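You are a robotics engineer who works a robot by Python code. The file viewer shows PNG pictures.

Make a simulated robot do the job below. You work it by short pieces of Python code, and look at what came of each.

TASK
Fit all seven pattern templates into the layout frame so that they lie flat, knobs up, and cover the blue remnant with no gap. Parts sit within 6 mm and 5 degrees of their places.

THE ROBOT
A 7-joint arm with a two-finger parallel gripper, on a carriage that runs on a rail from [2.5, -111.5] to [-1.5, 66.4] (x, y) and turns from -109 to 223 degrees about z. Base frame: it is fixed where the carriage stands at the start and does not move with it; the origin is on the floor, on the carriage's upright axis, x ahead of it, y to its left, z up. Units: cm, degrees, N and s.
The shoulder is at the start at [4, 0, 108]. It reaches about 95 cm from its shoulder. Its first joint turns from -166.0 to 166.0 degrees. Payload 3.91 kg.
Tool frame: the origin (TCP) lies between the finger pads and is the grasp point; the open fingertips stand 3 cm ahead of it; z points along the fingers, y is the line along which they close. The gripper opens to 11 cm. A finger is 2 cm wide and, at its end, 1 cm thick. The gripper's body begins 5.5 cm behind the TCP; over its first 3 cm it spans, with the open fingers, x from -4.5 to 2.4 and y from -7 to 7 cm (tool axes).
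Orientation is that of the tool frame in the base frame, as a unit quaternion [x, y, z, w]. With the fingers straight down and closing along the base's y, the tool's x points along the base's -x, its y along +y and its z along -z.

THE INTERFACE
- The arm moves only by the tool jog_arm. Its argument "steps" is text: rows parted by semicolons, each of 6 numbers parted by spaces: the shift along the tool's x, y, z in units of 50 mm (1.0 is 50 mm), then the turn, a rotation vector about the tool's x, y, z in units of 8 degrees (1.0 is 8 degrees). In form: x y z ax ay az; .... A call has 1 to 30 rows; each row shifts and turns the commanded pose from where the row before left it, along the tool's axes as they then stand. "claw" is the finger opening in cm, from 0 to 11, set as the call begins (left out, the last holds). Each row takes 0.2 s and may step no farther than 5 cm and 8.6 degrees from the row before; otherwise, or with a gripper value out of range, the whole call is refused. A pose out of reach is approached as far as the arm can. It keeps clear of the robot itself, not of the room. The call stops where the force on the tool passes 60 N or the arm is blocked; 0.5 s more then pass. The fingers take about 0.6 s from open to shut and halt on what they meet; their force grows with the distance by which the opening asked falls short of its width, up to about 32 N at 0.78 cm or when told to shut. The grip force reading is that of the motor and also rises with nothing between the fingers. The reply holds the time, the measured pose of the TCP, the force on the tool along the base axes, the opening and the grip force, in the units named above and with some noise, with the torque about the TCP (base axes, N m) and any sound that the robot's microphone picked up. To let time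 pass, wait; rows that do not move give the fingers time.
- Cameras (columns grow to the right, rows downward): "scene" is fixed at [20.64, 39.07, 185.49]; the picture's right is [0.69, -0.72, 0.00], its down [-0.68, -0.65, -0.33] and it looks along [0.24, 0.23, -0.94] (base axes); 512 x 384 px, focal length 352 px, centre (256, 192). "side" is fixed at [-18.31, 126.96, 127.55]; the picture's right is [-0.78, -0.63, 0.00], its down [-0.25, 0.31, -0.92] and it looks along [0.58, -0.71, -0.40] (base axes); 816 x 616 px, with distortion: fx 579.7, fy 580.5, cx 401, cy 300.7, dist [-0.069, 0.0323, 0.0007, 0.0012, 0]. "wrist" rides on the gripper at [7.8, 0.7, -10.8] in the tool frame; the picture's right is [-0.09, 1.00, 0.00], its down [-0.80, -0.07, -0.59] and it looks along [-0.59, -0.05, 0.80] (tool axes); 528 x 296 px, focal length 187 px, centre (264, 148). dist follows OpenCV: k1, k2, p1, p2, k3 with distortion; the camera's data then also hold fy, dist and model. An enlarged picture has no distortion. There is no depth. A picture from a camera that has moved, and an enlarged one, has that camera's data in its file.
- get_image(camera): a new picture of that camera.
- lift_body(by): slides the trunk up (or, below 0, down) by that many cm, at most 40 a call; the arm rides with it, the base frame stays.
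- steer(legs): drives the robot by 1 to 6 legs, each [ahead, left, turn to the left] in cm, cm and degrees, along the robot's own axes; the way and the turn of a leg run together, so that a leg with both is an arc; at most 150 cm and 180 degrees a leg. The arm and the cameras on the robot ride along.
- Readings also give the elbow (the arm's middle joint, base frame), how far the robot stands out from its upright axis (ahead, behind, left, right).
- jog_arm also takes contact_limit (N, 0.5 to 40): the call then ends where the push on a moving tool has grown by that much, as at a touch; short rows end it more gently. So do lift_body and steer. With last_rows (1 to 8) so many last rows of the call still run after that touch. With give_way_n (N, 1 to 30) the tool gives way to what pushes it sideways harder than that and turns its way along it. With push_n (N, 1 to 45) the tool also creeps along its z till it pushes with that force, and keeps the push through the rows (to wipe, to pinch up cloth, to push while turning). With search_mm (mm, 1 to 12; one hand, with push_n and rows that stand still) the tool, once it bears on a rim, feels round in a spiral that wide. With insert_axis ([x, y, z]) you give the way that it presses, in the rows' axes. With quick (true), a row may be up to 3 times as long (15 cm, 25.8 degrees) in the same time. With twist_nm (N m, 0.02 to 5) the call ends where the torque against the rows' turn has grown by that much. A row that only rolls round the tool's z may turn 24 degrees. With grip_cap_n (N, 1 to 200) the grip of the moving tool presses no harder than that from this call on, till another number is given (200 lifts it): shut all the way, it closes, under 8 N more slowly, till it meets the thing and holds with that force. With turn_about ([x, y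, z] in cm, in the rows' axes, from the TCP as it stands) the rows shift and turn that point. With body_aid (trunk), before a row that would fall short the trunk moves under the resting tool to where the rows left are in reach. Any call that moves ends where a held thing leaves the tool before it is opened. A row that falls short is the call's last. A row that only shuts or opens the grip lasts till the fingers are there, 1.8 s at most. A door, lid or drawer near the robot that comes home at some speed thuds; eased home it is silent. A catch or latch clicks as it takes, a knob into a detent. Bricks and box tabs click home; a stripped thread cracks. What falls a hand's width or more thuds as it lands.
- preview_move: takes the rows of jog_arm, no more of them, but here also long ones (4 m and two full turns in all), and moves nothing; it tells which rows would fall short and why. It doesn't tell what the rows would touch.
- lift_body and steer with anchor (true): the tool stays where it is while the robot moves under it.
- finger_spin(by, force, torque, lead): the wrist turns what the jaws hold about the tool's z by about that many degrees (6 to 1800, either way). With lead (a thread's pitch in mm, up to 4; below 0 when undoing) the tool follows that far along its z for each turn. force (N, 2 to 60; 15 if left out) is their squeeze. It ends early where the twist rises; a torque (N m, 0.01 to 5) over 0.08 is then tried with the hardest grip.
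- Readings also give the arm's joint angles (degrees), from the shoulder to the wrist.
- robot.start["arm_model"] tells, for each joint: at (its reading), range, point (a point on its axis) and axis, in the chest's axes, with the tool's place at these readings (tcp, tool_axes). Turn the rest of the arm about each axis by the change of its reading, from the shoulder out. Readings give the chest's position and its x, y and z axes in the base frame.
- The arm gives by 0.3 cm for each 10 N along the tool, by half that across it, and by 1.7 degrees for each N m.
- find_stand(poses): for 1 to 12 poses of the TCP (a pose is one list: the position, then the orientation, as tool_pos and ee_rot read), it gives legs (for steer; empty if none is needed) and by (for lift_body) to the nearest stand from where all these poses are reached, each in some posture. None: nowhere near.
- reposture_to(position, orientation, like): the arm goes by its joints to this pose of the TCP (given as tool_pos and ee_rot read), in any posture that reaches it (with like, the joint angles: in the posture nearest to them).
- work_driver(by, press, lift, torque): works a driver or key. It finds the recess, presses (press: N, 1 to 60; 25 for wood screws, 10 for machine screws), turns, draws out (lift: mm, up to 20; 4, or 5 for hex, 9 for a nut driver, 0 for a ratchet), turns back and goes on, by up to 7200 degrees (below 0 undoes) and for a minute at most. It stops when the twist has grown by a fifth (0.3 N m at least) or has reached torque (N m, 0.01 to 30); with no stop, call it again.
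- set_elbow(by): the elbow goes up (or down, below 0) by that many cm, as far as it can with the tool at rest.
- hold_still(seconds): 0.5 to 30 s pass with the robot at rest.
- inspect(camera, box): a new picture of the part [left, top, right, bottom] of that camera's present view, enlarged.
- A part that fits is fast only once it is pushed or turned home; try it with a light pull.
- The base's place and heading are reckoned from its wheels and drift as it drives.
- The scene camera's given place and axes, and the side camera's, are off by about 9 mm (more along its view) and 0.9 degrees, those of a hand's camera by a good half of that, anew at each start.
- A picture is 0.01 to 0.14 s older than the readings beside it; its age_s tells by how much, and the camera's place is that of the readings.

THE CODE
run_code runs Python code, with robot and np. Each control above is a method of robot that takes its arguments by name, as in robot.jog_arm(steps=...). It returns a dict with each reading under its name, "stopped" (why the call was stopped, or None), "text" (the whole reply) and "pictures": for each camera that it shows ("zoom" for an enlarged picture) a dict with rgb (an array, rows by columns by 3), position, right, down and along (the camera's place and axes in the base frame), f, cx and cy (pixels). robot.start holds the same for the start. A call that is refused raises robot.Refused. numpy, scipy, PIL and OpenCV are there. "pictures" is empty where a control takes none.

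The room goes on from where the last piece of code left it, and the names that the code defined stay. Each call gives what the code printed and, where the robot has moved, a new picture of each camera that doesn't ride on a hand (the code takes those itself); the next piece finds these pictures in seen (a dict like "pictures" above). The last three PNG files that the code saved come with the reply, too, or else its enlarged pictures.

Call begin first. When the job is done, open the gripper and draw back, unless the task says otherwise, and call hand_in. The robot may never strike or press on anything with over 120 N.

Request:
begin()

```text
The code runs in /workdir/runs/start0.
time_s: 0.0
tool_pos: [-2.2, 38.64, 105.69]
ee_rot: [-0.001, 1.0, 0.0, 0.0]
ft_force: [0.4, -0.2, -0.5]
moment: [0.04, -0.01, 0.01]
gripper_width: 10.99
finger_force: 0.2
joint angles: [-81.4, 7.5, 18.9, 120.8, -3.1, 52.2, 102.1]
elbow: [4.14, 8.77, 144.88]
trunk travel left (down, up): [-52.5, 6.5]
robot x, y, heading: [0.19, 0.17, -0.0]
stands out: [20.9, 20.9, 87.7, 132.8]
chest position: [0.13, -0.03, 108.02]
chest axes: [[1.0, 0.0, 0.0], [0.0, 1.0, 0.0], [0.0, 0.0, 1.0]]
at 0 s; pictures: scene, side
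```

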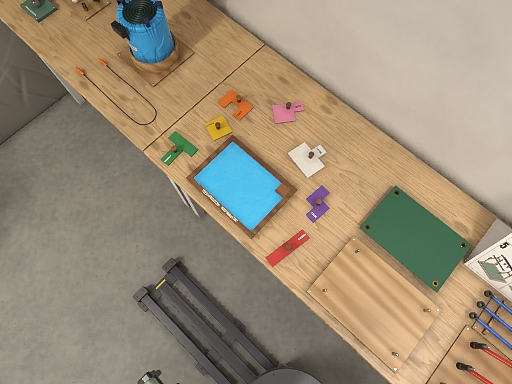

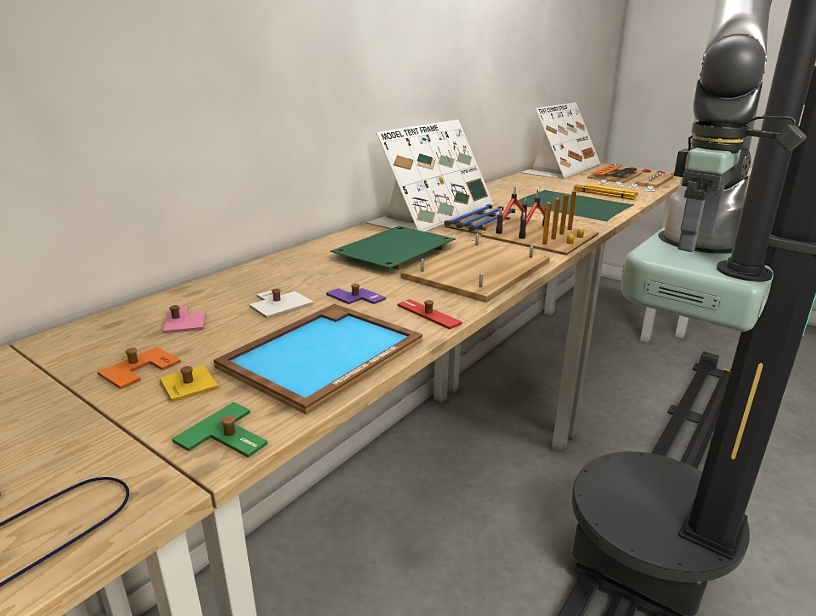

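```python
from PIL import Image
import cv2
print({k:v for k,v in robot.start.items() if k not in('pictures','text')})
r=robot.inspect(camera='scene',box=[150,75,350,275])
z=r['pictures']['zoom']; print({k:(v if k!='rgb' else v.shape) for k,v in z.items()})
Image.fromarray(z['rgb']).save('a.png')
r2=robot.inspect(camera='side',box=[80,260,480,480])
z2=r2['pictures']['zoom']; print({k:(v if k!='rgb' else v.shape) for k,v in z2.items()})
Image.fromarray(z2['rgb']).save('b.png')
r3=robot.get_image(camera='wrist')
w=r3['pictures']['wrist']; print({k:(v if k!='rgb' else v.shape) for k,v in w.items()})
Image.fromarray(w['rgb']).save('c.png')
```

```text
{'stopped': None, 'time_s': 0.0, 'tool_pos': [-2.2, 38.64, 105.69], 'ee_rot': [-0.001, 1.0, 0.0, 0.0], 'ft_force': [0.4, -0.2, -0.5], 'moment': [0.04, -0.01, 0.01], 'gripper_width': 10.99, 'finger_force': 0.2, 'joint angles': [-81.4, 7.5, 18.9, 120.8, -3.1, 52.2, 102.1], 'elbow': [4.14, 8.77, 144.88], 'trunk travel left (down, up)': [-52.5, 6.5], 'robot x, y, heading': [0.19, 0.17, -0.0], 'stands out': [20.9, 20.9, 87.7, 132.8], 'chest position': [0.13, -0.03, 108.02], 'chest axes': [[1.0, 0.0, 0.0], [0.0, 1.0, 0.0], [0.0, 0.0, 1.0]], 'arm_model': {'at': [-81.43, 7.45, 18.92, 120.8, -3.05, 52.19, 102.07], 'range': [[-164.0, 164.0], [-84.0, 118.0], [-147.0, 147.0], [2.0, 147.0], [-164.0, 164.0], [-115.0, 115.0], [-172.0, 172.0]], 'point': [[4.0, 0.0, -16.0], [4.0, 0.0, 0.0], [4.22, 1.46, 11.3], [4.05, 8.56, 37.22], [1.86, 19.77, 33.14], [-2.19, 38.68, 18.13], [-2.19, 38.68, 11.13]], 'axis': [[0.0, 0.0, -1.0], [-0.9888, 0.1491, 0.0], [0.0193, 0.1282, 0.9916], [-0.9833, -0.177, 0.0421], [-0.1653, 0.7726, -0.613], [-0.9779, -0.2092, 0.0], [0.0, 0.0, -1.0]], 'slides': [False, False, False, False, False, False, False], 'tcp': [-2.19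, 38.68, -2.37], 'tool_axes': [[-1.0, -0.0001, 0.0], [-0.0001, 1.0, 0.0], [0.0, 0.0, -1.0]]}}
{'position': array([ 20.64,  39.07, 185.49]), 'right': array([ 0.6918, -0.7221,  0.    ]), 'down': array([-0.6817, -0.6531, -0.3297]), 'along': array([ 0.2381,  0.2281, -0.9441]), 'f': 675.5, 'cx': 267.5, 'cy': 224.6, 'age_s': 0.022, 'rgb': (384, 512, 3)}
{'position': array([-18.31, 126.96, 127.55]), 'right': array([-0.7785, -0.6277,  0.    ]), 'down': array([-0.2494,  0.3093, -0.9177]), 'along': array([ 0.576 , -0.7144, -0.3974]), 'f': 1157.1, 'cx': 657.2, 'cy': 164.5, 'age_s': 0.022, 'rgb': (612, 816, 3)}
{'position': array([ -9.98,  39.37, 116.53]), 'right': array([ 8.820e-02,  9.961e-01, -4.000e-04]), 'down': array([ 0.8008, -0.0707,  0.5948]), 'along': array([ 0.5925, -0.0527, -0.8039]), 'f': 186.7, 'cx': 264.0, 'cy': 148.0, 'age_s': 0.039, 'rgb': (296, 528, 3)}
at 0 s; pictures: a.png, b.png, c.png
```

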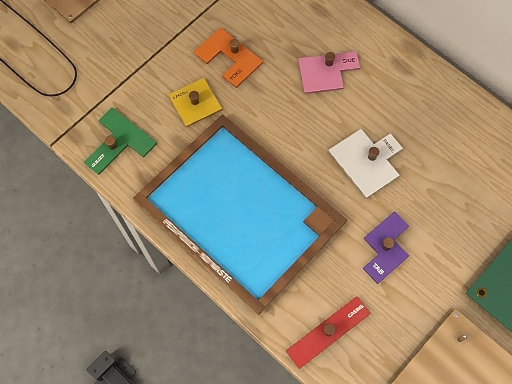

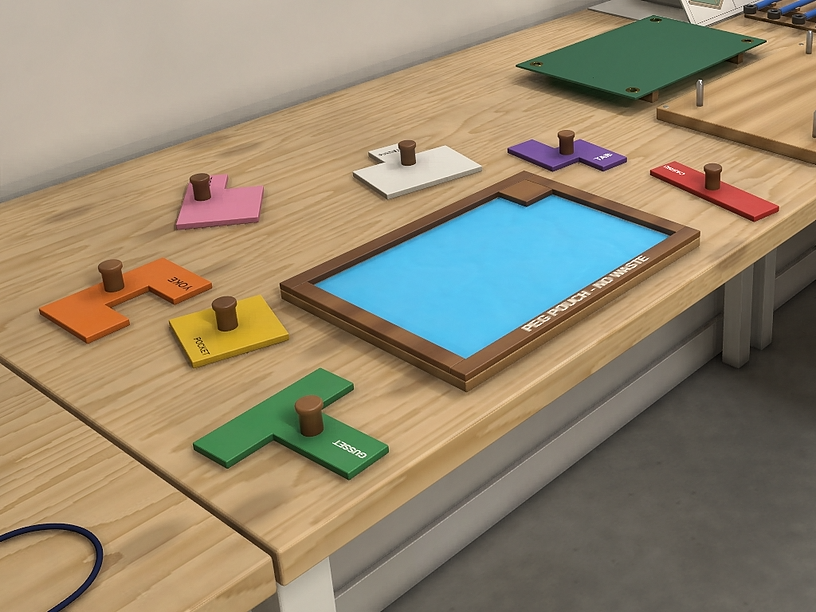

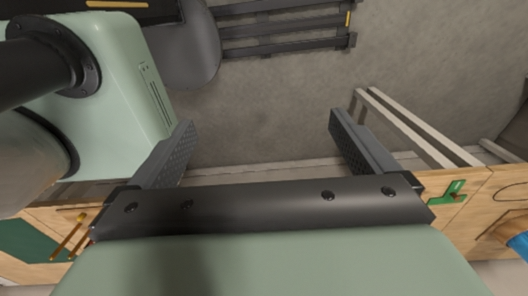

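```python
import pickle
def ray(p,u,v):
    x=(u-p['cx'])/p['f']; y=(v-p['cy'])/p.get('fy',p['f'])
    if p.get('dist') is not None:
        K=np.eye(3); pt=cv2.undistortPoints(np.array([[[x,y]]],float),K,np.array(p['dist'],float)); x,y=pt[0,0]
    d=np.array(p['right'])*x+np.array(p['down'])*y+np.array(p['along'])
    return np.array(p['position'],float),d/np.linalg.norm(d)
def onz(p,u,v,z):
    o,d=ray(p,u,v); return o+d*(z-o[2])/d[2]
def tri(rays):
    A=np.zeros((3,3));b=np.zeros(3)
    for o,d in rays:
        M=np.eye(3)-np.outer(d,d);A+=M;b+=M@o
    X=np.linalg.solve(A,b)
    return X,[np.linalg.norm(np.cross(X-o,d)) for o,d in rays]
def proj(p,X):
    X=np.atleast_2d(X)-np.array(p['position'])
    x=X@p['right'];y=X@p['down'];zz=X@p['along']
    return np.stack([p['cx']+p['f']*x/zz,p['cy']+p.get('fy',p['f'])*y/zz],1)
for a,b in [((222,115),(281,285)),((134,197),(466,378)),((261,311),(700,233)),((347,220),(524,171)),((194,96),(224,301)),((329,329),(713,167)),((111,141),(309,401))]:
    print(tri([ray(z,*a),ray(z2,*b)]))
S={}
for n,box in dict(fr=[180,130,300,240],l=[155,80,265,170],r=[255,90,345,180],b=[255,175,345,275]).items():
    p=robot.inspect(camera='scene',box=box)['pictures']['zoom'];S[n]=p;print(p['rgb'].shape,p['f'])
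im=np.vstack([np.hstack([S['fr']['rgb'],S['l']['rgb']]),np.hstack([S['r']['rgb'],S['b']['rgb']])])
Image.fromarray(im).save('a.png')
```

```text
(array([55.45932044, 83.21775917, 82.4237826 ]), [np.float64(0.17621609100406949), np.float64(0.17621609100409652)])
(array([34.66618347, 82.87167868, 82.33372542]), [np.float64(0.37008929779146454), np.float64(0.3700892977914572)])
(array([35.48520889, 54.77973841, 82.18632111]), [np.float64(0.3023055427010102), np.float64(0.302305542701011)])
(array([56.10360439, 55.21366922, 82.45061164]), [np.float64(0.0003159005362735887), np.float64(0.0003159005362883011)])
(array([54.30171448, 88.68818069, 83.83527056]), [np.float64(0.11198356150568828), np.float64(0.11198356150567727)])
(array([40.66763513, 45.35881569, 83.74746355]), [np.float64(0.017098333358123052), np.float64(0.017098333358107655)])
(array([38.71466891, 92.4728933 , 83.83997742]), [np.float64(0.2313706288623692), np.float64(0.23137062886235038)])
(384, 512, 3) 1228.2
(384, 512, 3) 1501.1
(384, 512, 3) 1501.1
(384, 512, 3) 1351.0
at 0 s; pictures: a.png
```

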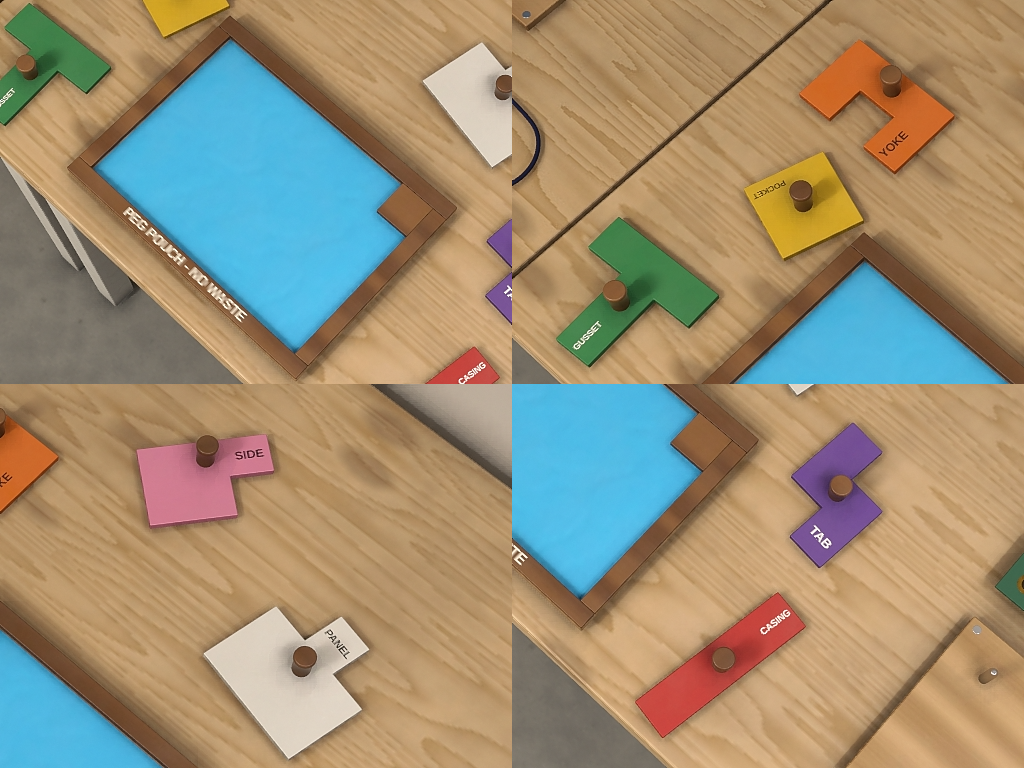

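```python
def rect(p,x0,x1,y0,y1,zz,s=20):
    # image: up = +x, left = +y
    H=int((x1-x0)*s);W=int((y1-y0)*s)
    vv,uu=np.mgrid[0:H,0:W]
    X=np.stack([x1-vv/s,y1-uu/s,np.full(vv.shape,zz,float)],-1).reshape(-1,3)
    q=proj(p,X).reshape(H,W,2).astype(np.float32)
    im=cv2.remap(p['rgb'],q[...,0],q[...,1],cv2.INTER_CUBIC)
    return im
def grid(im,x0,x1,y0,y1,s=20,st=5):
    im=im.copy()
    for x in np.arange(np.ceil(x0/st)*st,x1,st):
        v=int(round((x1-x)*s));cv2.line(im,(0,v),(12,v),(0,0,0),1);cv2.putText(im,'%g'%x,(14,v+4),0,0.4,(0,0,0),1)
    for y in np.arange(np.ceil(y0/st)*st,y1,st):
        u=int(round((y1-y)*s));cv2.line(im,(u,0),(u,12),(0,0,0),1);cv2.putText(im,'%g'%y,(u-8,24),0,0.4,(0,0,0),1)
    return im
tot=None
B=(30,76,36,102)
acc=np.zeros((46*20,66*20,3),np.uint8)
for p in [z,S['fr'],S['l'],S['r'],S['b']]:
    im=rect(p,*B,81.5); m=cv2.erode((im.sum(2)>0).astype(np.uint8),np.ones((7,7)))>0; acc[m]=im[m]
Image.fromarray(grid(acc,*B)).save('a.png')
```

```text
at 0 s; pictures: a.png
```

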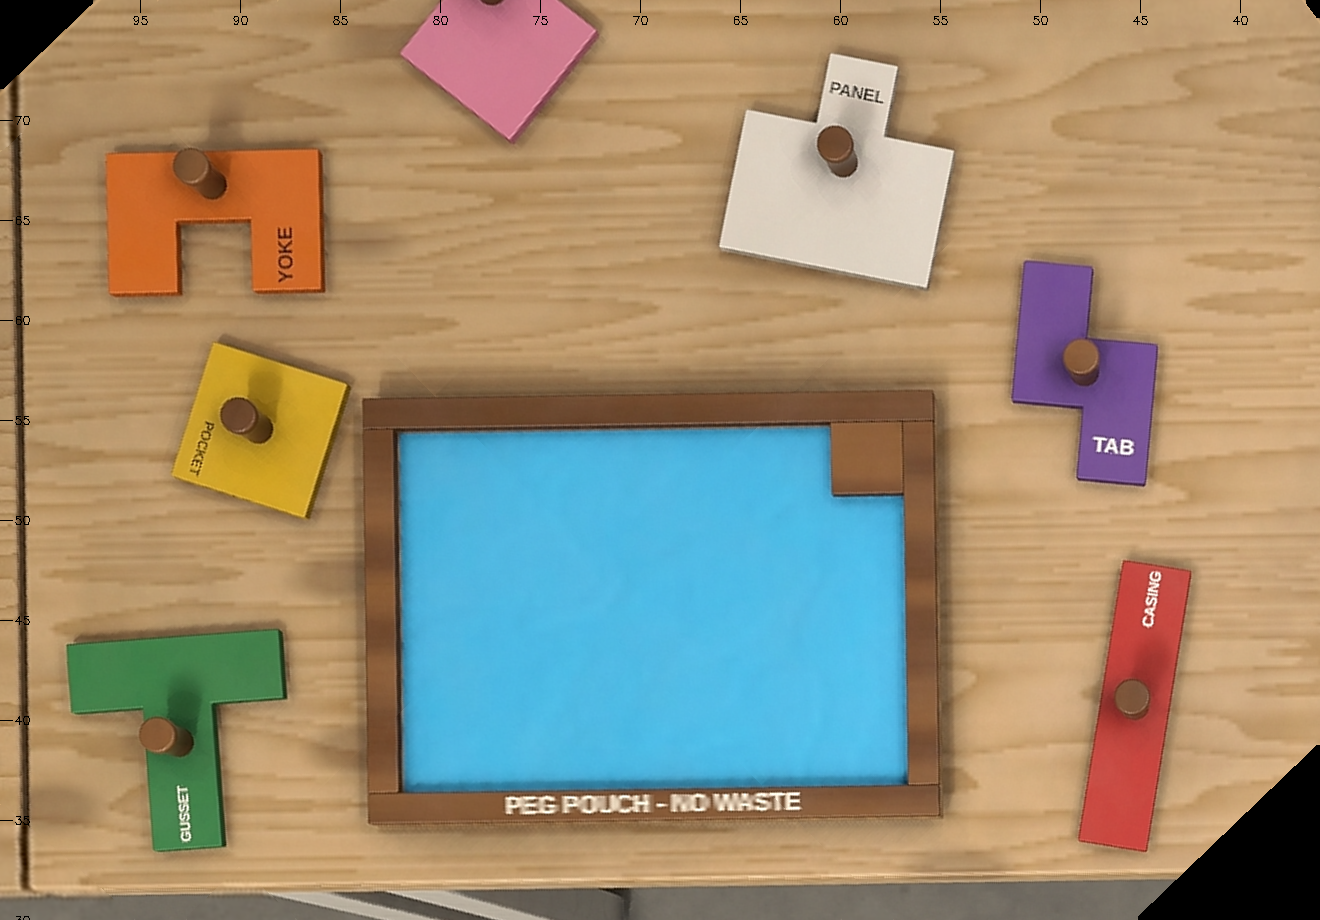

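```python
shapes=dict(U=["XXX","X.X"],O=["XX","XX"],T=["XXX",".X.",".X."],P=["XXX","XX."],W=[".X.","XXX","XXX"],S=["X.","XX",".X"],I=["X","X","X","X"])
def cells(s): return [(r,c) for r,row in enumerate(s) for c,ch in enumerate(row) if ch=='X']
def rots(cs):
    out=[];seen_=set()
    for k in range(4):
        r0=min(r for r,c in cs);c0=min(c for r,c in cs)
        n=tuple(sorted((r-r0,c-c0) for r,c in cs))
        if n not in seen_: seen_.add(n);out.append((k,n))
        cs=[(-c,r) for r,c in cs]  # ccw in picture
    return out
RO={k:rots(cells(v)) for k,v in shapes.items()}
sols=[]
def solve(free,left,pl):
    if not free: sols.append(dict(pl));return
    f=min(free)
    for n in left:
        for k,cs in RO[n]:
            a=cs[0];cc={(r-a[0]+f[0],c-a[1]+f[1]) for r,c in cs}
            if cc<=free: solve(free-cc,[m for m in left if m!=n],pl+[(n,(k,cc))])
solve({(r,c) for r in range(5) for c in range(7)}-{(0,6)},list(shapes),[])
print(len(sols))
for s in sols:
    g=[['#']*7 for _ in range(5)]
    for n,(k,cc) in s.items():
        for r,c in cc:g[r][c]=n
    print('\n'.join(''.join(x) for x in g),{n:k*90 for n,(k,cc) in s.items()},'\n')
Image.fromarray(grid(rect(S['r'],60,85,50,90,81.5),60,85,50,90)).save('a.png')
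```

```text
1
IIIITS#
OOTTTSS
OOUUTWS
PPPUWWW
PPUUWWW {'I': 90, 'T': 270, 'S': 0, 'O': 0, 'U': 270, 'W': 0, 'P': 0}
at 0 s; pictures: a.png
```

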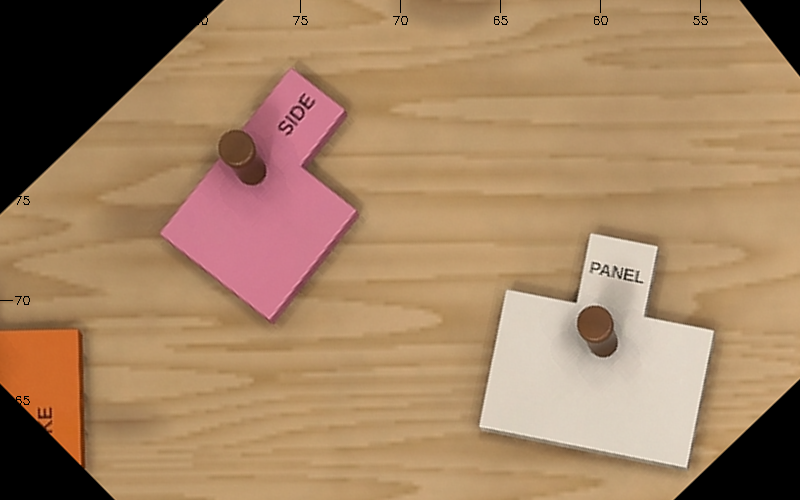

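```python
from scipy.spatial.transform import Rotation as Rot
def Rdown(yaw=0,tilt=0):
    # yaw about base z (ccw), tilt about tool y (fingers lean toward tool -x for tilt>0)
    return Rot.from_euler('z',yaw,degrees=True)*Rot.from_quat([0,1,0,0])*Rot.from_euler('y',-tilt,degrees=True)
print(Rdown(0,10).as_matrix().round(2))
K0=dict(U=(66.8,91.3),O=(54.5,89),T=(39,93),P=(76.3,77.3),W=(67.8,59.8),S=(57.6,47.8),I=(40.9,45.3))
def pose(x,y,zz,yaw=0,tilt=0): return [x,y,zz]+list(map(float,Rdown(yaw,tilt).as_quat()))
for n,k in K0.items():
    print(n,robot.find_stand(poses=[pose(*k,85)])['text'])
print(robot.find_stand(poses=[pose(*k,85) for k in K0.values()]+[pose(45,69,85)])['text'])
print(robot.find_stand(poses=[pose(*k,85,0,12 if n=='P' else 0) for n,k in K0.items()]+[pose(45,69,85)])['text'])
```

```text
[[-0.98  0.    0.17]
 [ 0.    1.    0.  ]
 [-0.17  0.   -0.98]]
U legs: [[-1.52, 66.87, 0.0]]
by: 0.0
O legs: [[-1.38, 60.99, 0.0]]
by: 0.0
T legs: [[-1.06, 46.85, 0.0]]
by: 0.0
P legs: None
by: None
W legs: [[-1.15, 50.77, 0.0]]
by: 0.0
S legs: [[-0.56, 24.7, 0.0]]
by: 0.0
I legs: []
by: 0.0
legs: None
by: None
legs: [[-1.52, 66.87, 0.0]]
by: 0.0
at 0 s; pictures: scene, side
```

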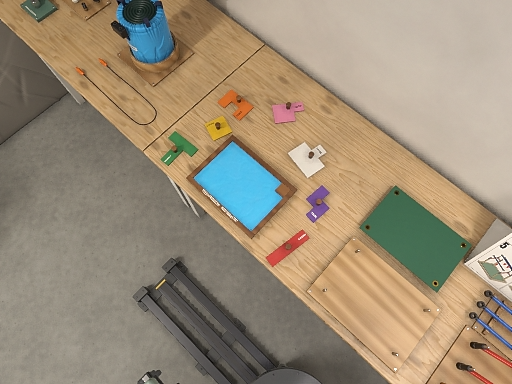

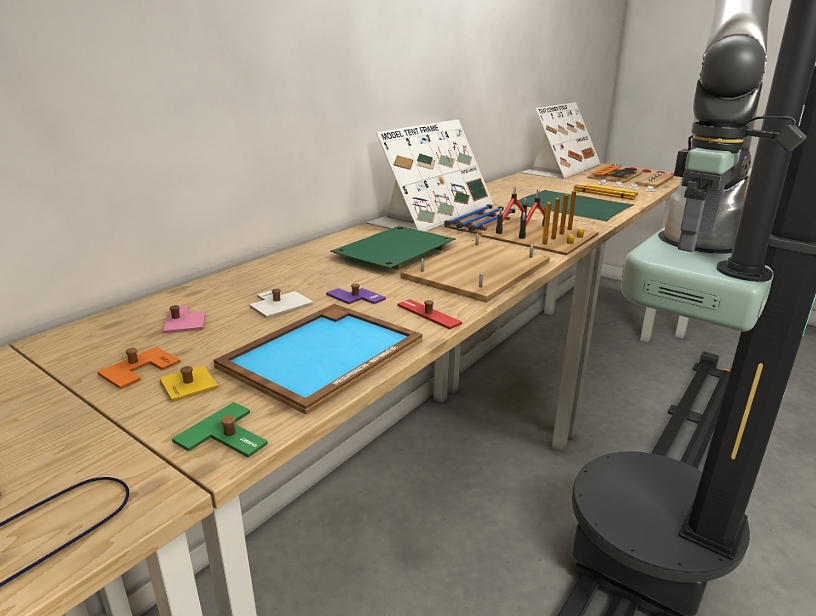

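```python
def zoom(cam,box): return robot.inspect(camera=cam,box=[int(round(b)) for b in box])['pictures']['zoom']
sc0=robot.get_image(camera='scene')['pictures']['scene']; sd0=robot.get_image(camera='side')['pictures']['side']
REF={'scene':{},'side':{}}
tg={n:(k[0],k[1],81.5) for n,k in K0.items()}
tg.update(F00=(52,79,81.5),F01=(52,60,81.5),F10=(39,79,81.5),F11=(39,60,81.5))
for n,X in tg.items():
    u,v=proj(sc0,np.array(X))[0]; REF['scene'][n]=zoom('scene',[u-44,v-33,u+44,v+33])
    u,v=proj(sd0,np.array(X))[0]; REF['side'][n]=zoom('side',[u-72,v-54,u+72,v+54])
pickle.dump(REF,open('ref.pkl','wb'))
last=robot.start
def state():
    global last
    last=robot.get_image(camera='wrist')
    return np.array(last['tool_pos']),Rot.from_quat(last['ee_rot'])
def rows_to(p0,R0,p1,R1,step=4.0,astep=7.0,nmin=1):
    d=np.array(p1)-p0; rv=(R0.inv()*R1).as_rotvec()
    n=max(nmin,int(np.ceil(np.linalg.norm(d)/step)),int(np.ceil(np.degrees(np.linalg.norm(rv))/astep)))
    rows=[];R=R0
    for i in range(n):
        rows.append(np.r_[R.inv().apply(d/n)/5,np.degrees(rv/n)/8]);R=R*Rot.from_rotvec(rv/n)
    return rows
def txt(rows): return '; '.join(' '.join('%.5f'%a for a in r) for r in rows)
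p,R=state();print(last.keys())
rows=rows_to(p,R,[22,36,106],Rdown(0))
rows+=rows_to(np.array([22,36,106.]),Rdown(0),[42,0,106],Rdown(0))
print(robot.preview_move(steps=txt(rows))['text'])
im=np.vstack([np.hstack([REF['side'][a]['rgb'],REF['side'][b]['rgb']]) for a,b in [('T','F10'),('F01','I')]])
Image.fromarray(im).save('a.png')
```

```text
Traceback (most recent call last):
  File "code6", line 24, in <module>
    p,R=state();print(last.keys())
        ~~~~~^^
  File "code6", line 15, in state
    return np.array(last['tool_pos']),Rot.from_quat(last['ee_rot'])
                    ~~~~^^^^^^^^^^^^
KeyError: 'tool_pos'
at 0 s; pictures: 040_zoom.png, 041_zoom.png, 042_zoom.png
```

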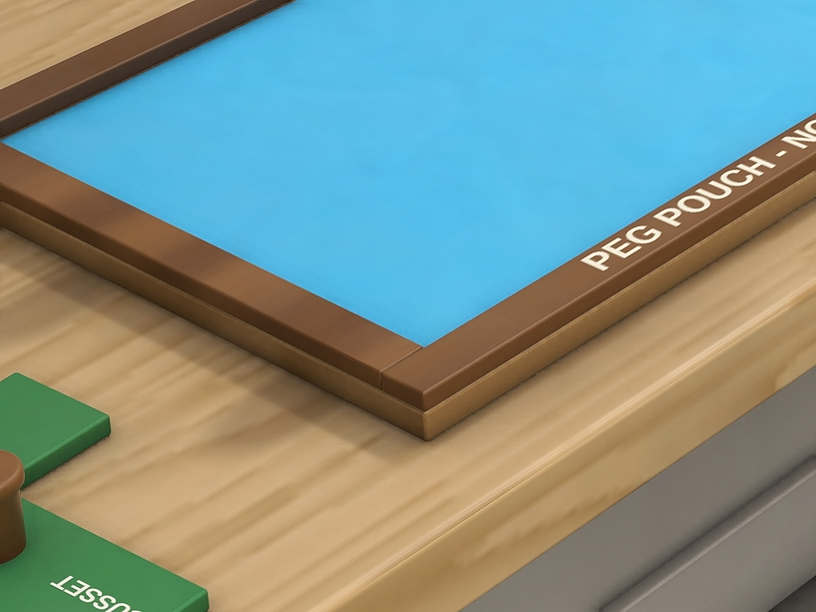

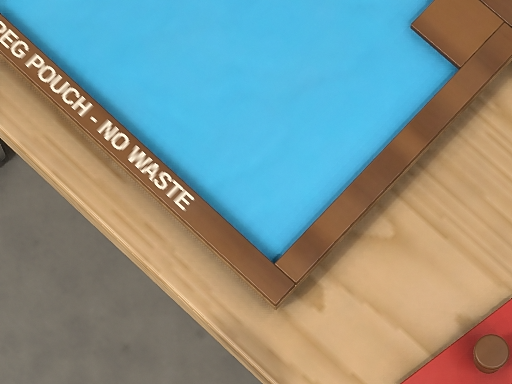

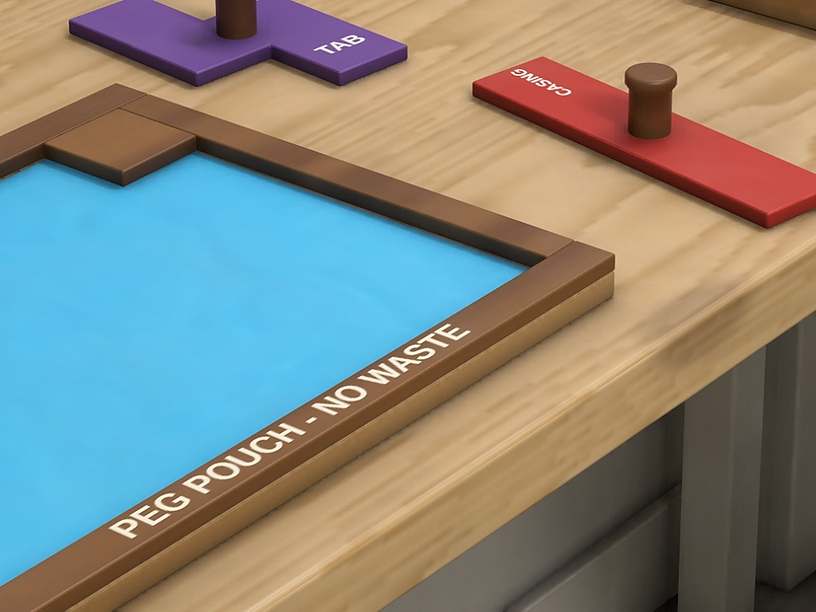

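```python
def state():
    global last
    last=robot.hold_still(seconds=0.5)
    return np.array(last['tool_pos']),Rot.from_quat(last['ee_rot'])
p,R=state();print(last['text'])
rows=rows_to(p,R,[25,33,106],Rdown(0))
rows+=rows_to(np.array([25,33,106.]),Rdown(0),[42,15,106],Rdown(0))
print(robot.preview_move(steps=txt(rows))['text'])
for nm,X in dict(router=(148,30),poles=(545,195)).items():
    pass
print(tri([ray(sc0,490,293),ray(sd0,460,222)]))
print(onz(sc0,152,55,83))
```

```text
time_s: 0.5
tool_pos: [-2.2, 38.64, 105.69]
ee_rot: [-0.001, 1.0, 0.0, 0.0]
ft_force: [-0.5, 0.0, -0.6]
mean force: [-0.47, -0.12, -0.62]
moment: [-0.05, -0.01, -0.01]
gripper_width: 10.99
finger_force: 0.1
joint angles: [-81.4, 7.5, 18.9, 120.8, -3.1, 52.2, 102.1]
elbow: [4.14, 8.77, 144.88]
trunk travel left (down, up): [-52.5, 6.5]
robot x, y, heading: [0.19, 0.17, -0.0]
stands out: [20.9, 20.9, 87.7, 132.8]
chest position: [0.13, -0.03, 108.02]
chest axes: [[1.0, 0.0, 0.0], [0.0, 1.0, 0.0], [0.0, 0.0, 1.0]]
every row is in reach
(array([68.39208771, -4.49784191, 83.91935115]), [np.float64(1.4564243191620367), np.float64(1.4564243191620498)])
[ 58.21559657 126.50722943  83.        ]
at 1 s; pictures: scene, side
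```

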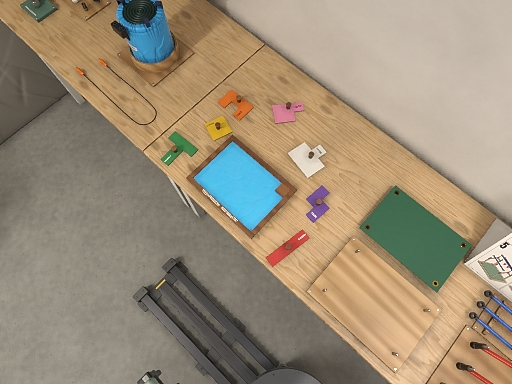

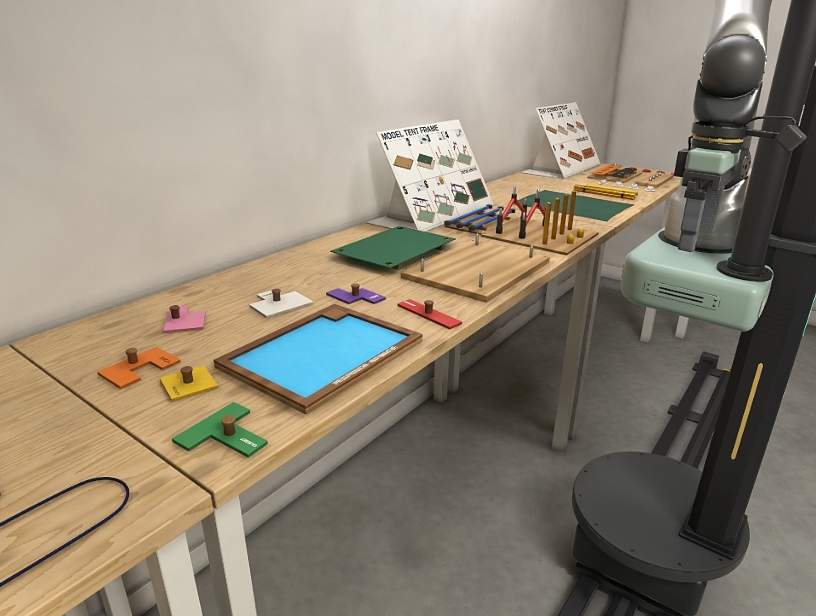

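```python
last=robot.jog_arm(steps=txt(rows));print(last['text'])
last=robot.steer(legs=[[-1.5,65.5,0]]);print(last['text'])
```

```text
time_s: 3.8
tool_pos: [42.01, 14.91, 105.96]
ee_rot: [-0.002, 1.0, 0.001, -0.001]
ft_force: [-0.1, 0.3, -0.1]
moment: [0.0, 0.04, 0.0]
gripper_width: 10.99
finger_force: 0.0
joint angles: [-31.6, 9.4, -11.3, 117.5, 2.4, 53.4, 18.9]
elbow: [12.76, 4.25, 145.03]
joints allow a turn about the tool's z of: [160.0, -190.0]
trunk travel left (down, up): [-52.5, 6.5]
robot x, y, heading: [0.19, 0.17, -0.0]
stands out: [47.6, 20.9, 87.7, 132.8]
chest position: [0.11, -0.01, 108.02]
chest axes: [[1.0, 0.0001, 0.0002], [-0.0001, 1.0, -0.0002], [-0.0002, 0.0002, 1.0]]
time_s: 7.3
tool_pos: [40.54, 79.99, 105.86]
ee_rot: [-0.003, 1.0, 0.0, 0.0]
ft_force: [0.2, 1.0, -0.1]
moment: [-0.04, 0.0, -0.02]
gripper_width: 10.99
finger_force: 0.0
joint angles: [-31.7, 9.4, -11.4, 117.6, 2.3, 53.2, 19.1]
elbow: [11.23, 69.5, 145.0]
trunk travel left (down, up): [-52.5, 6.5]
robot x, y, heading: [-1.22, 64.91, 0.3]
stands out: [47.6, 20.9, 28.0, 197.6]
chest position: [-1.49, 64.96, 107.97]
chest axes: [[1.0, 0.0062, -0.0001], [-0.0062, 1.0, -0.0003], [0.0001, 0.0003, 1.0]]
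at 7 s; pictures: scene, side
```

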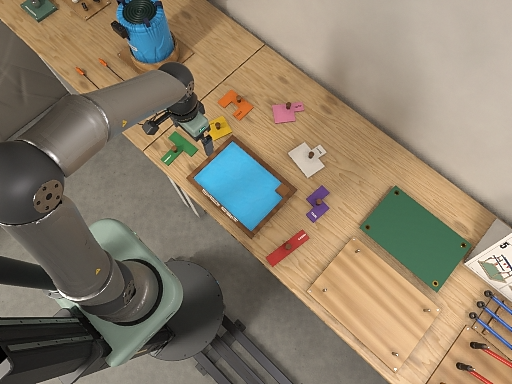

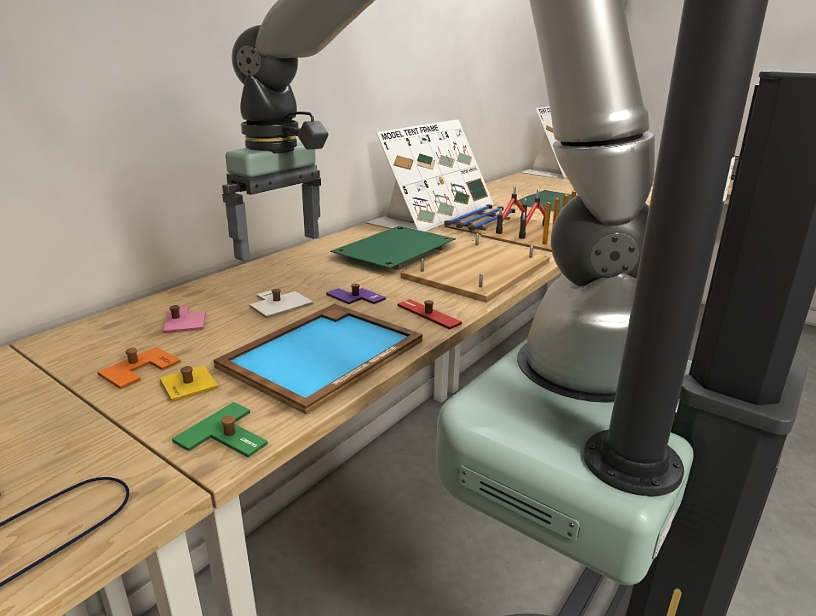

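```python
def cur(): return np.array(last['tool_pos']),Rot.from_quat(last['ee_rot'])
def jog(rows,**kw):
    global last
    for i in range(0,len(rows),30):
        last=robot.jog_arm(steps=txt(rows[i:i+30]),**kw)
        if last['stopped']: print('STOPPED',last['stopped']);break
    return last
def goto(p1,R1,step=4.0,astep=7.0,fix=0,**kw):
    p,R=cur(); jog(rows_to(p,R,p1,R1,step,astep),**kw)
    for i in range(fix):
        if last['stopped']:break
        p,R=cur()
        if np.linalg.norm(p-p1)<0.03 and (R.inv()*R1).magnitude()<np.radians(0.15):break
        jog(rows_to(p,R,p1,R1,step,astep),**kw)
    p,R=cur()
    return (p-p1).round(2),np.degrees((R*R1.inv()).as_rotvec()).round(2)
def wrist(): return robot.get_image(camera='wrist')['pictures']['wrist']
print(goto([41,69,96],Rdown(0)))
print(last['text'])
state();print(cur()[0],last['ee_rot'])
w=wrist();print({k:v for k,v in w.items() if k!='rgb'})
Image.fromarray(w['rgb']).resize((1056,592)).save('a.png')
wz=zoom('wrist',[140,0,388,140]);print({k:v for k,v in wz.items() if k!='rgb'},wz['rgb'].shape)
Image.fromarray(wz['rgb']).save('b.png')
```

```text
(array([-0.28, -0.13,  0.16]), array([ 0.11,  0.11, -0.11]))
time_s: 8.5
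tool_pos: [40.72, 68.87, 96.16]
ee_rot: [0.001, 1.0, 0.001, -0.001]
ft_force: [-0.2, 0.0, 0.3]
moment: [0.02, -0.04, -0.02]
gripper_width: 10.99
finger_force: 0.1
joint angles: [-18.5, 16.6, -14.5, 127.8, 7.3, 36.4, -0.9]
elbow: [16.6, 68.37, 143.41]
joints allow a turn about the tool's z of: [230.0, -240.0]
trunk travel left (down, up): [-52.5, 6.5]
robot x, y, heading: [-1.23, 64.89, 0.3]
stands out: [47.0, 20.9, 27.9, 197.6]
chest position: [-1.51, 64.92, 107.97]
chest axes: [[1.0, 0.0063, 0.0002], [-0.0063, 1.0, -0.0001], [-0.0002, 0.0001, 1.0]]
[40.74 68.88 96.18] [0.002, 1.0, 0.0, -0.001]
{'position': array([ 33.08,  69.64, 107.1 ]), 'right': array([9.000e-02, 9.959e-01, 9.000e-04]), 'down': array([ 0.8018, -0.073 ,  0.593 ]), 'along': array([ 0.5907, -0.0527, -0.8051]), 'f': 186.7, 'cx': 264.0, 'cy': 148.0, 'age_s': 0.035}
{'position': array([ 33.08,  69.64, 107.1 ]), 'right': array([9.000e-02, 9.959e-01, 9.000e-04]), 'down': array([ 0.8018, -0.073 ,  0.593 ]), 'along': array([ 0.5907, -0.0527, -0.8051]), 'f': 394.8, 'cx': 264.0, 'cy': 312.9, 'age_s': 0.035} (296, 528, 3)
at 9 s; pictures: scene, side, a.png, b.png
```

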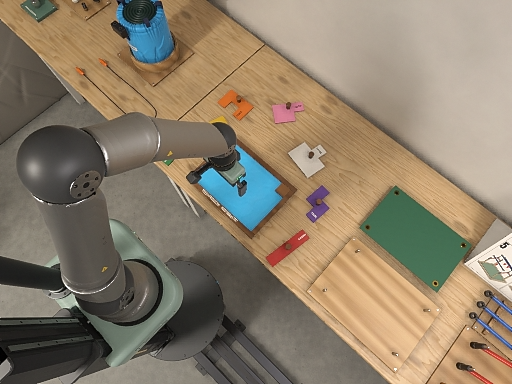

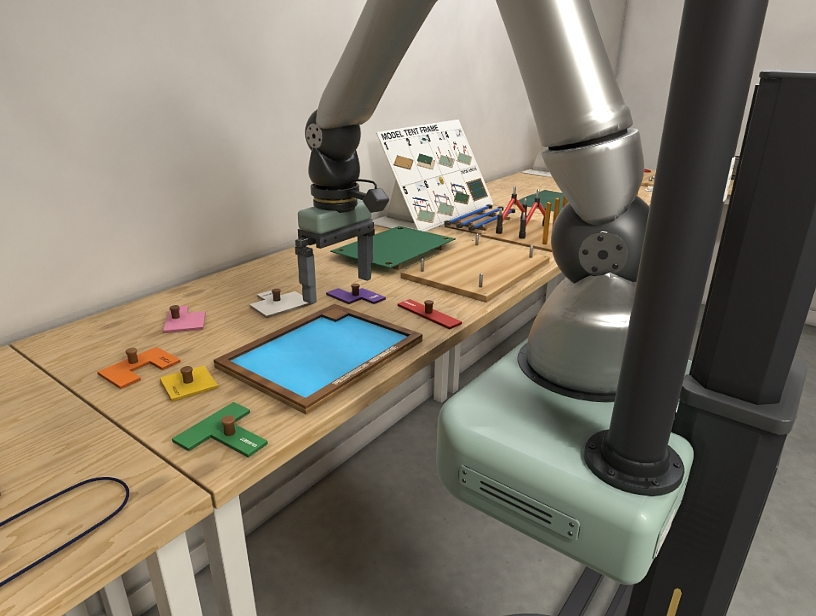

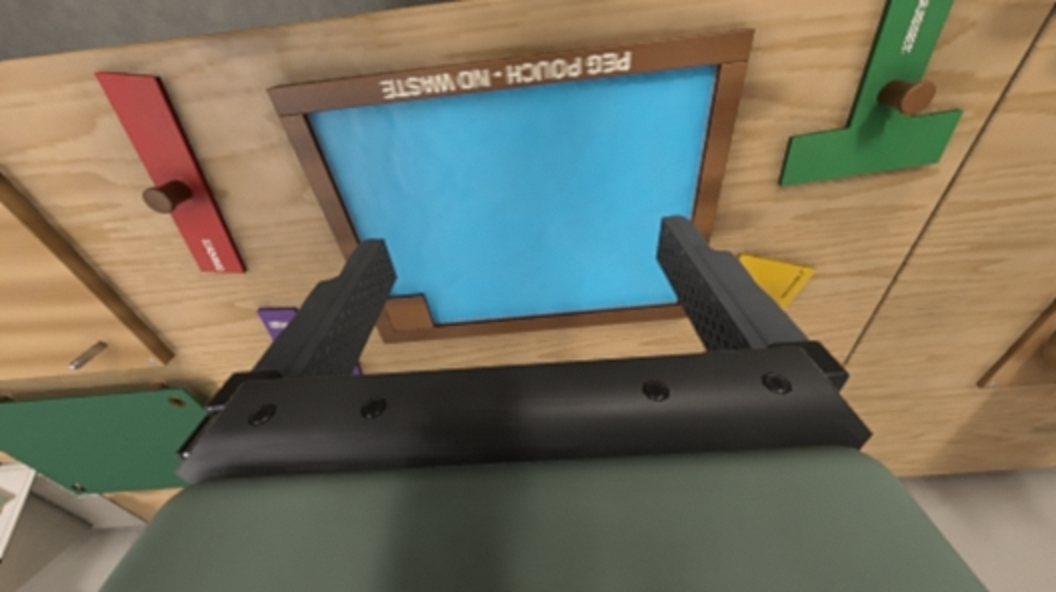

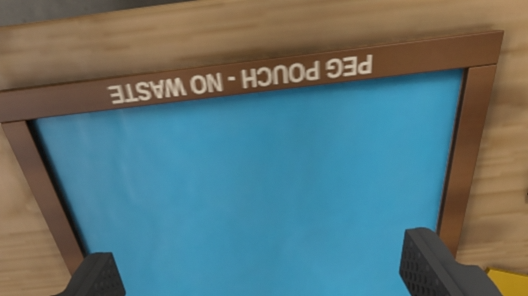

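```python
import time
def hires(s=3,box=(0,0,528,200)):
    tw,th=528/s,296/s
    u0,v0,u1,v1=box
    nx=int(np.ceil((u1-u0)/tw-1e-6));ny=int(np.ceil((v1-v0)/th-1e-6))
    F=186.7*s;CX=(264-u0)*s;CY=(148-v0)*s
    W=int((u1-u0)*s);H=int((v1-v0)*s)
    out=np.zeros((H,W,3),np.uint8);ps=[]
    for j in range(ny):
        for i in range(nx):
            a=u0+(0 if nx==1 else i*(u1-u0-tw)/(nx-1));b=v0+(0 if ny==1 else j*(v1-v0-th)/(ny-1))
            t=zoom('wrist',[a,b,a+tw,b+th]);ps.append(t)
            k=F/t['f']
            # pixel centres at +0.5
            M=np.array([[k,0,CX-0.5-k*(t['cx']-0.5)],[0,k,CY-0.5-k*(t['cy']-0.5)]])
            im=cv2.warpAffine(t['rgb'],M,(W,H),flags=cv2.INTER_CUBIC,borderMode=cv2.BORDER_REPLICATE)
            m=cv2.warpAffine(np.ones(t['rgb'].shape[:2],np.uint8),M,(W,H),flags=cv2.INTER_NEAREST)>0
            out[m]=im[m]
    o={k:np.mean([t[k] for t in ps],0) for k in('position','right','down','along')}
    o.update(rgb=out,f=F,cx=CX-0.5,cy=CY-0.5,tp=np.array(last['tool_pos']),tq=np.array(last['ee_rot']),grip=last['gripper_width'])
    return o
t0=time.time();h=hires();print(time.time()-t0)
Image.fromarray(h['rgb']).save('a.png')
V=[h]
print(goto([47,69,91],Rdown(0),fix=2));state();print(cur()[0]);V.append(hires())
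Image.fromarray(V[-1]['rgb']).save('b.png')
```

```text
4.368422746658325
(array([0.02, 0.1 , 0.13]), array([0.23, 0.23, 0.  ]))
[47.02 69.09 91.12]
at 12 s; pictures: scene, side, a.png, b.png
```

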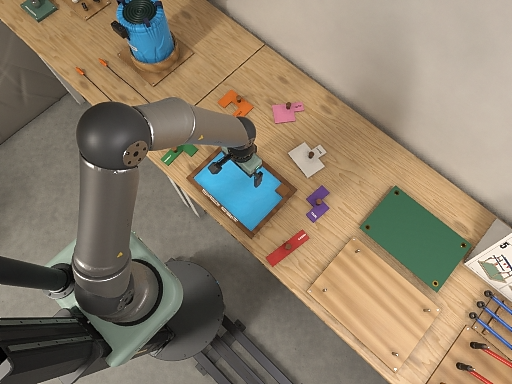

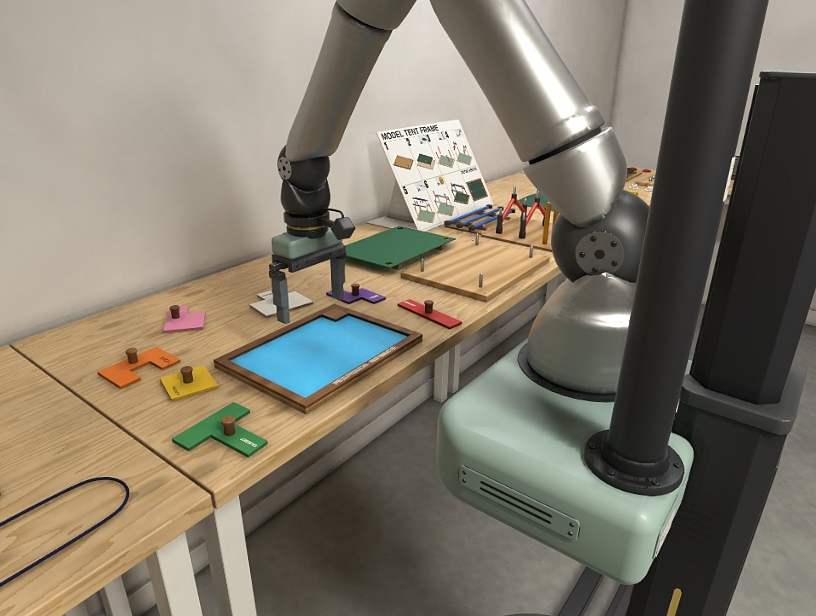

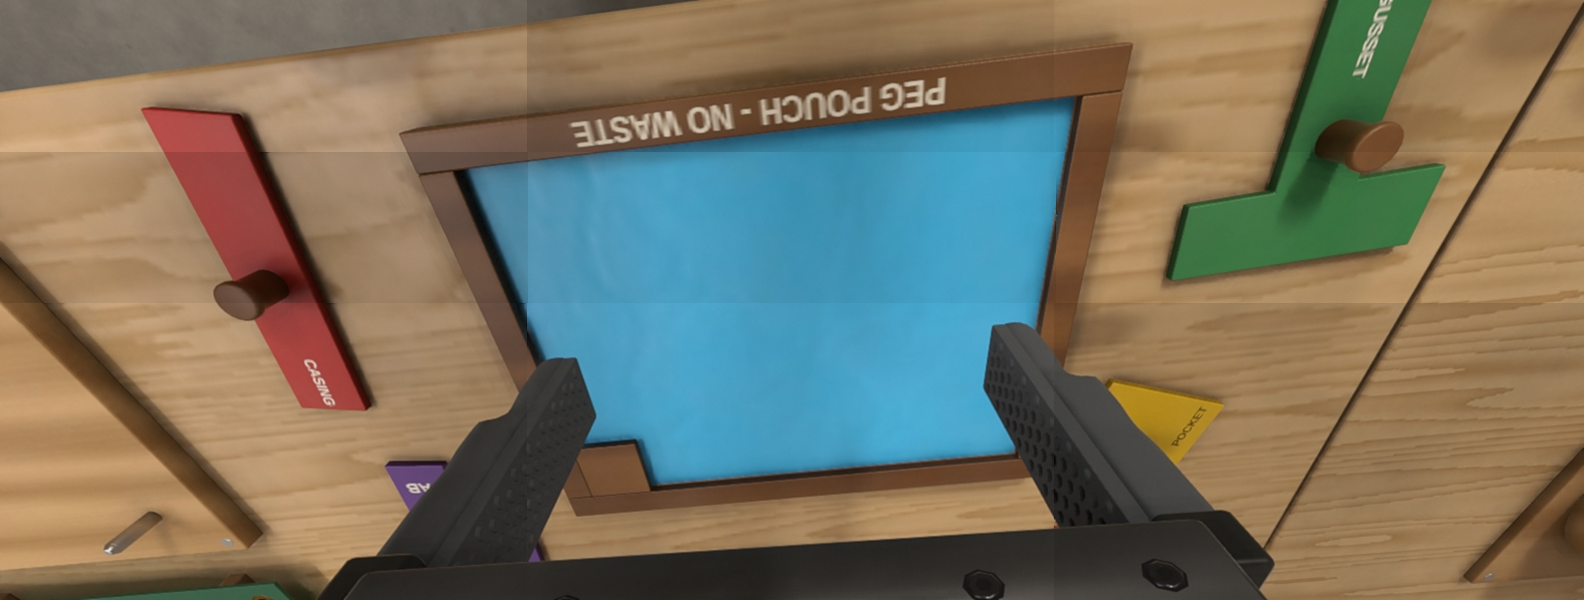

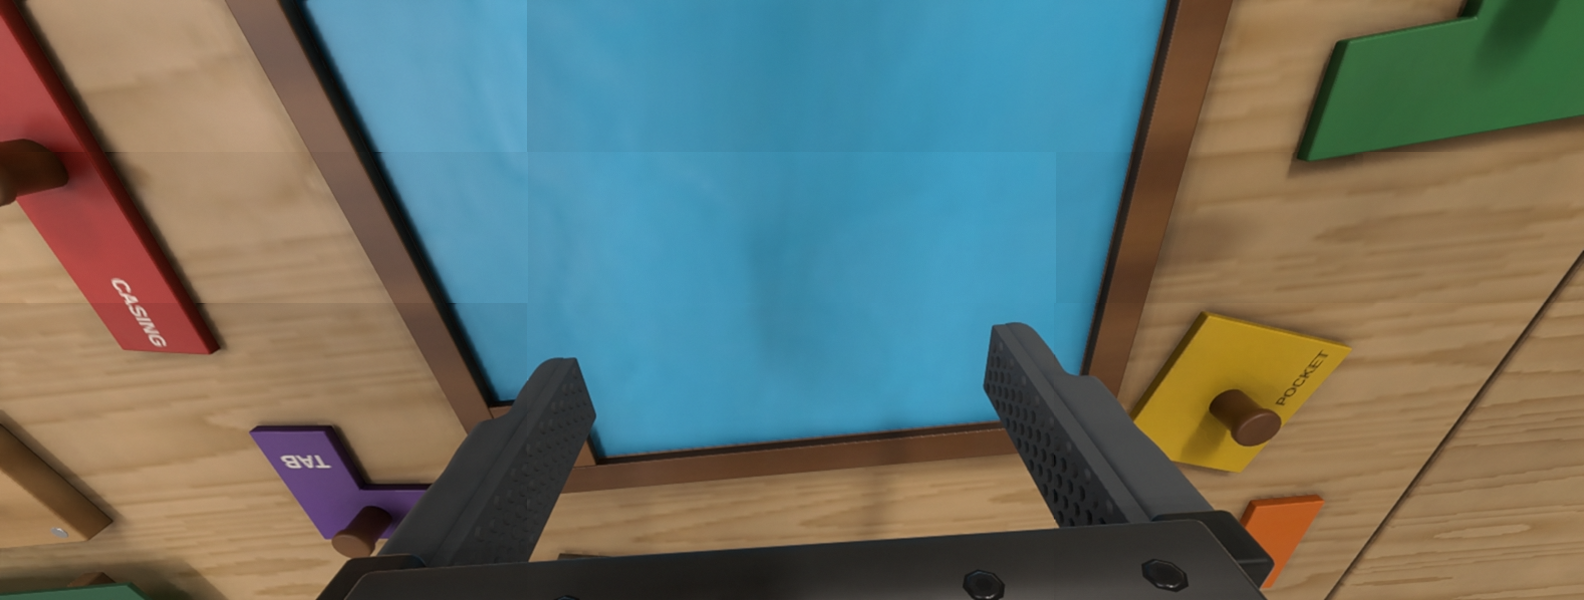

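```python
for (x,y,zz,yaw,tl) in [(42,54,94,0,0),(58,54,94,0,0),(66,66,96,0,0),(60,84,94,0,0),(42,84,93,0,0),(50,76,97,-45,0),(48,76,94,-90,0),(52,60,93,-90,0),(52,69,98,0,15),(50,62,97,45,0),(48,62,94,90,0),(52,80,93,90,0),(48,69,95,140,0),(45,69,96,0,0)]:
    e=goto([x,y,zz],Rdown(yaw,tl));state();print(x,y,zz,yaw,e,last['joint angles'],last['tool_pos']);V.append(hires())
pickle.dump(V,open('V.pkl','wb'))
im=np.vstack([np.hstack([cv2.resize(V[i*3+j+1]['rgb'],(528,200),interpolation=cv2.INTER_AREA) for j in range(3)]) for i in range(5)])
Image.fromarray(im).save('a.png')
```

```text
42 54 94 0 (array([ 0.  , -0.27, -0.31]), array([-0.11, -0.46,  0.  ])) [3.9, 22.2, -14.0, 124.3, 9.4, 34.0, -24.2] [42.0, 53.77, 93.67]
58 54 94 0 (array([-0.15,  0.1 ,  0.14]), array([-0.11,  0.11,  0.  ])) [1.7, 39.3, -13.7, 92.5, 11.3, 49.6, -19.4] [57.84, 54.08, 94.14]
66 66 96 0 (array([0.22, 0.23, 0.13]), array([-0.11,  0.11,  0.  ])) [-8.2, 47.9, -12.7, 72.1, 10.7, 61.1, -5.2] [66.24, 66.27, 96.08]
60 84 94 0 (array([ 0.05, -0.33,  0.15]), array([ 0.34,  0.34, -0.11])) [-24.8, 44.5, -11.2, 81.8, 10.1, 54.9, 11.3] [60.06, 83.64, 94.16]
42 84 93 0 (array([-0.15, -0.01, -0.07]), array([ 0.  , -0.34,  0.11])) [-36.4, 26.0, -12.7, 119.3, 9.4, 35.5, 17.6] [41.82, 83.98, 92.95]
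50 76 97 -45 (array([ 0.09,  0.16, -0.04]), array([-0.02,  0.26, -0.03])) [-32.5, 29.1, -24.7, 107.7, 16.4, 46.7, 44.3] [50.07, 76.19, 96.96]
48 76 94 -90 (array([ 0.02, -0.1 , -0.18]), array([-0.16, -0.  , -0.16])) [-41.6, 32.2, -35.1, 112.9, 26.4, 43.0, 81.3] [47.99, 75.9, 93.83]
52 60 93 -90 (array([-0.09,  0.15,  0.28]), array([-0.08, -0.08, -0.  ])) [-20.5, 35.9, -33.9, 107.4, 27.3, 44.9, 62.1] [51.91, 60.15, 93.28]
52 69 98 0 (array([ 0.06, -0.09, -0.22]), array([-0.27,  0.05,  0.31])) [-15.4, 22.0, -12.4, 116.4, 7.1, 27.3, -1.2] [52.05, 68.89, 97.79]
50 62 97 45 (array([0.16, 0.17, 0.22]), array([ 0.7 , -0.2 ,  0.03])) [2.0, 25.3, -2.4, 110.4, 2.3, 44.1, -50.4] [50.16, 62.16, 97.21]
48 62 94 90 (array([-0.21, -0.21, -0.05]), array([-0.32,  0.16,  0.  ])) [10.5, 26.5, 7.7, 115.6, -6.1, 38.4, -88.4] [47.8, 61.82, 93.96]
52 80 93 90 (array([ 0.29,  0.28, -0.04]), array([-0.24, -0.08,  0.4 ])) [-9.5, 34.7, 9.5, 102.7, -8.2, 43.2, -66.7] [52.29, 80.26, 92.94]
48 69 95 140 (array([-0.31, -0.12, -0.07]), array([ 0.28, -0.23,  0.12])) [13.1, 26.5, 21.3, 115.4, -14.1, 40.5, -122.6] [47.69, 68.88, 94.92]
45 69 96 0 (array([-0.02, -0.01, -0.14]), array([ 0.11, -0.23, -0.23])) [-13.3, 21.1, -9.5, 120.4, 5.5, 38.6, 0.5] [45.01, 69.02, 95.88]
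at 45 s; pictures: scene, side, a.png
```

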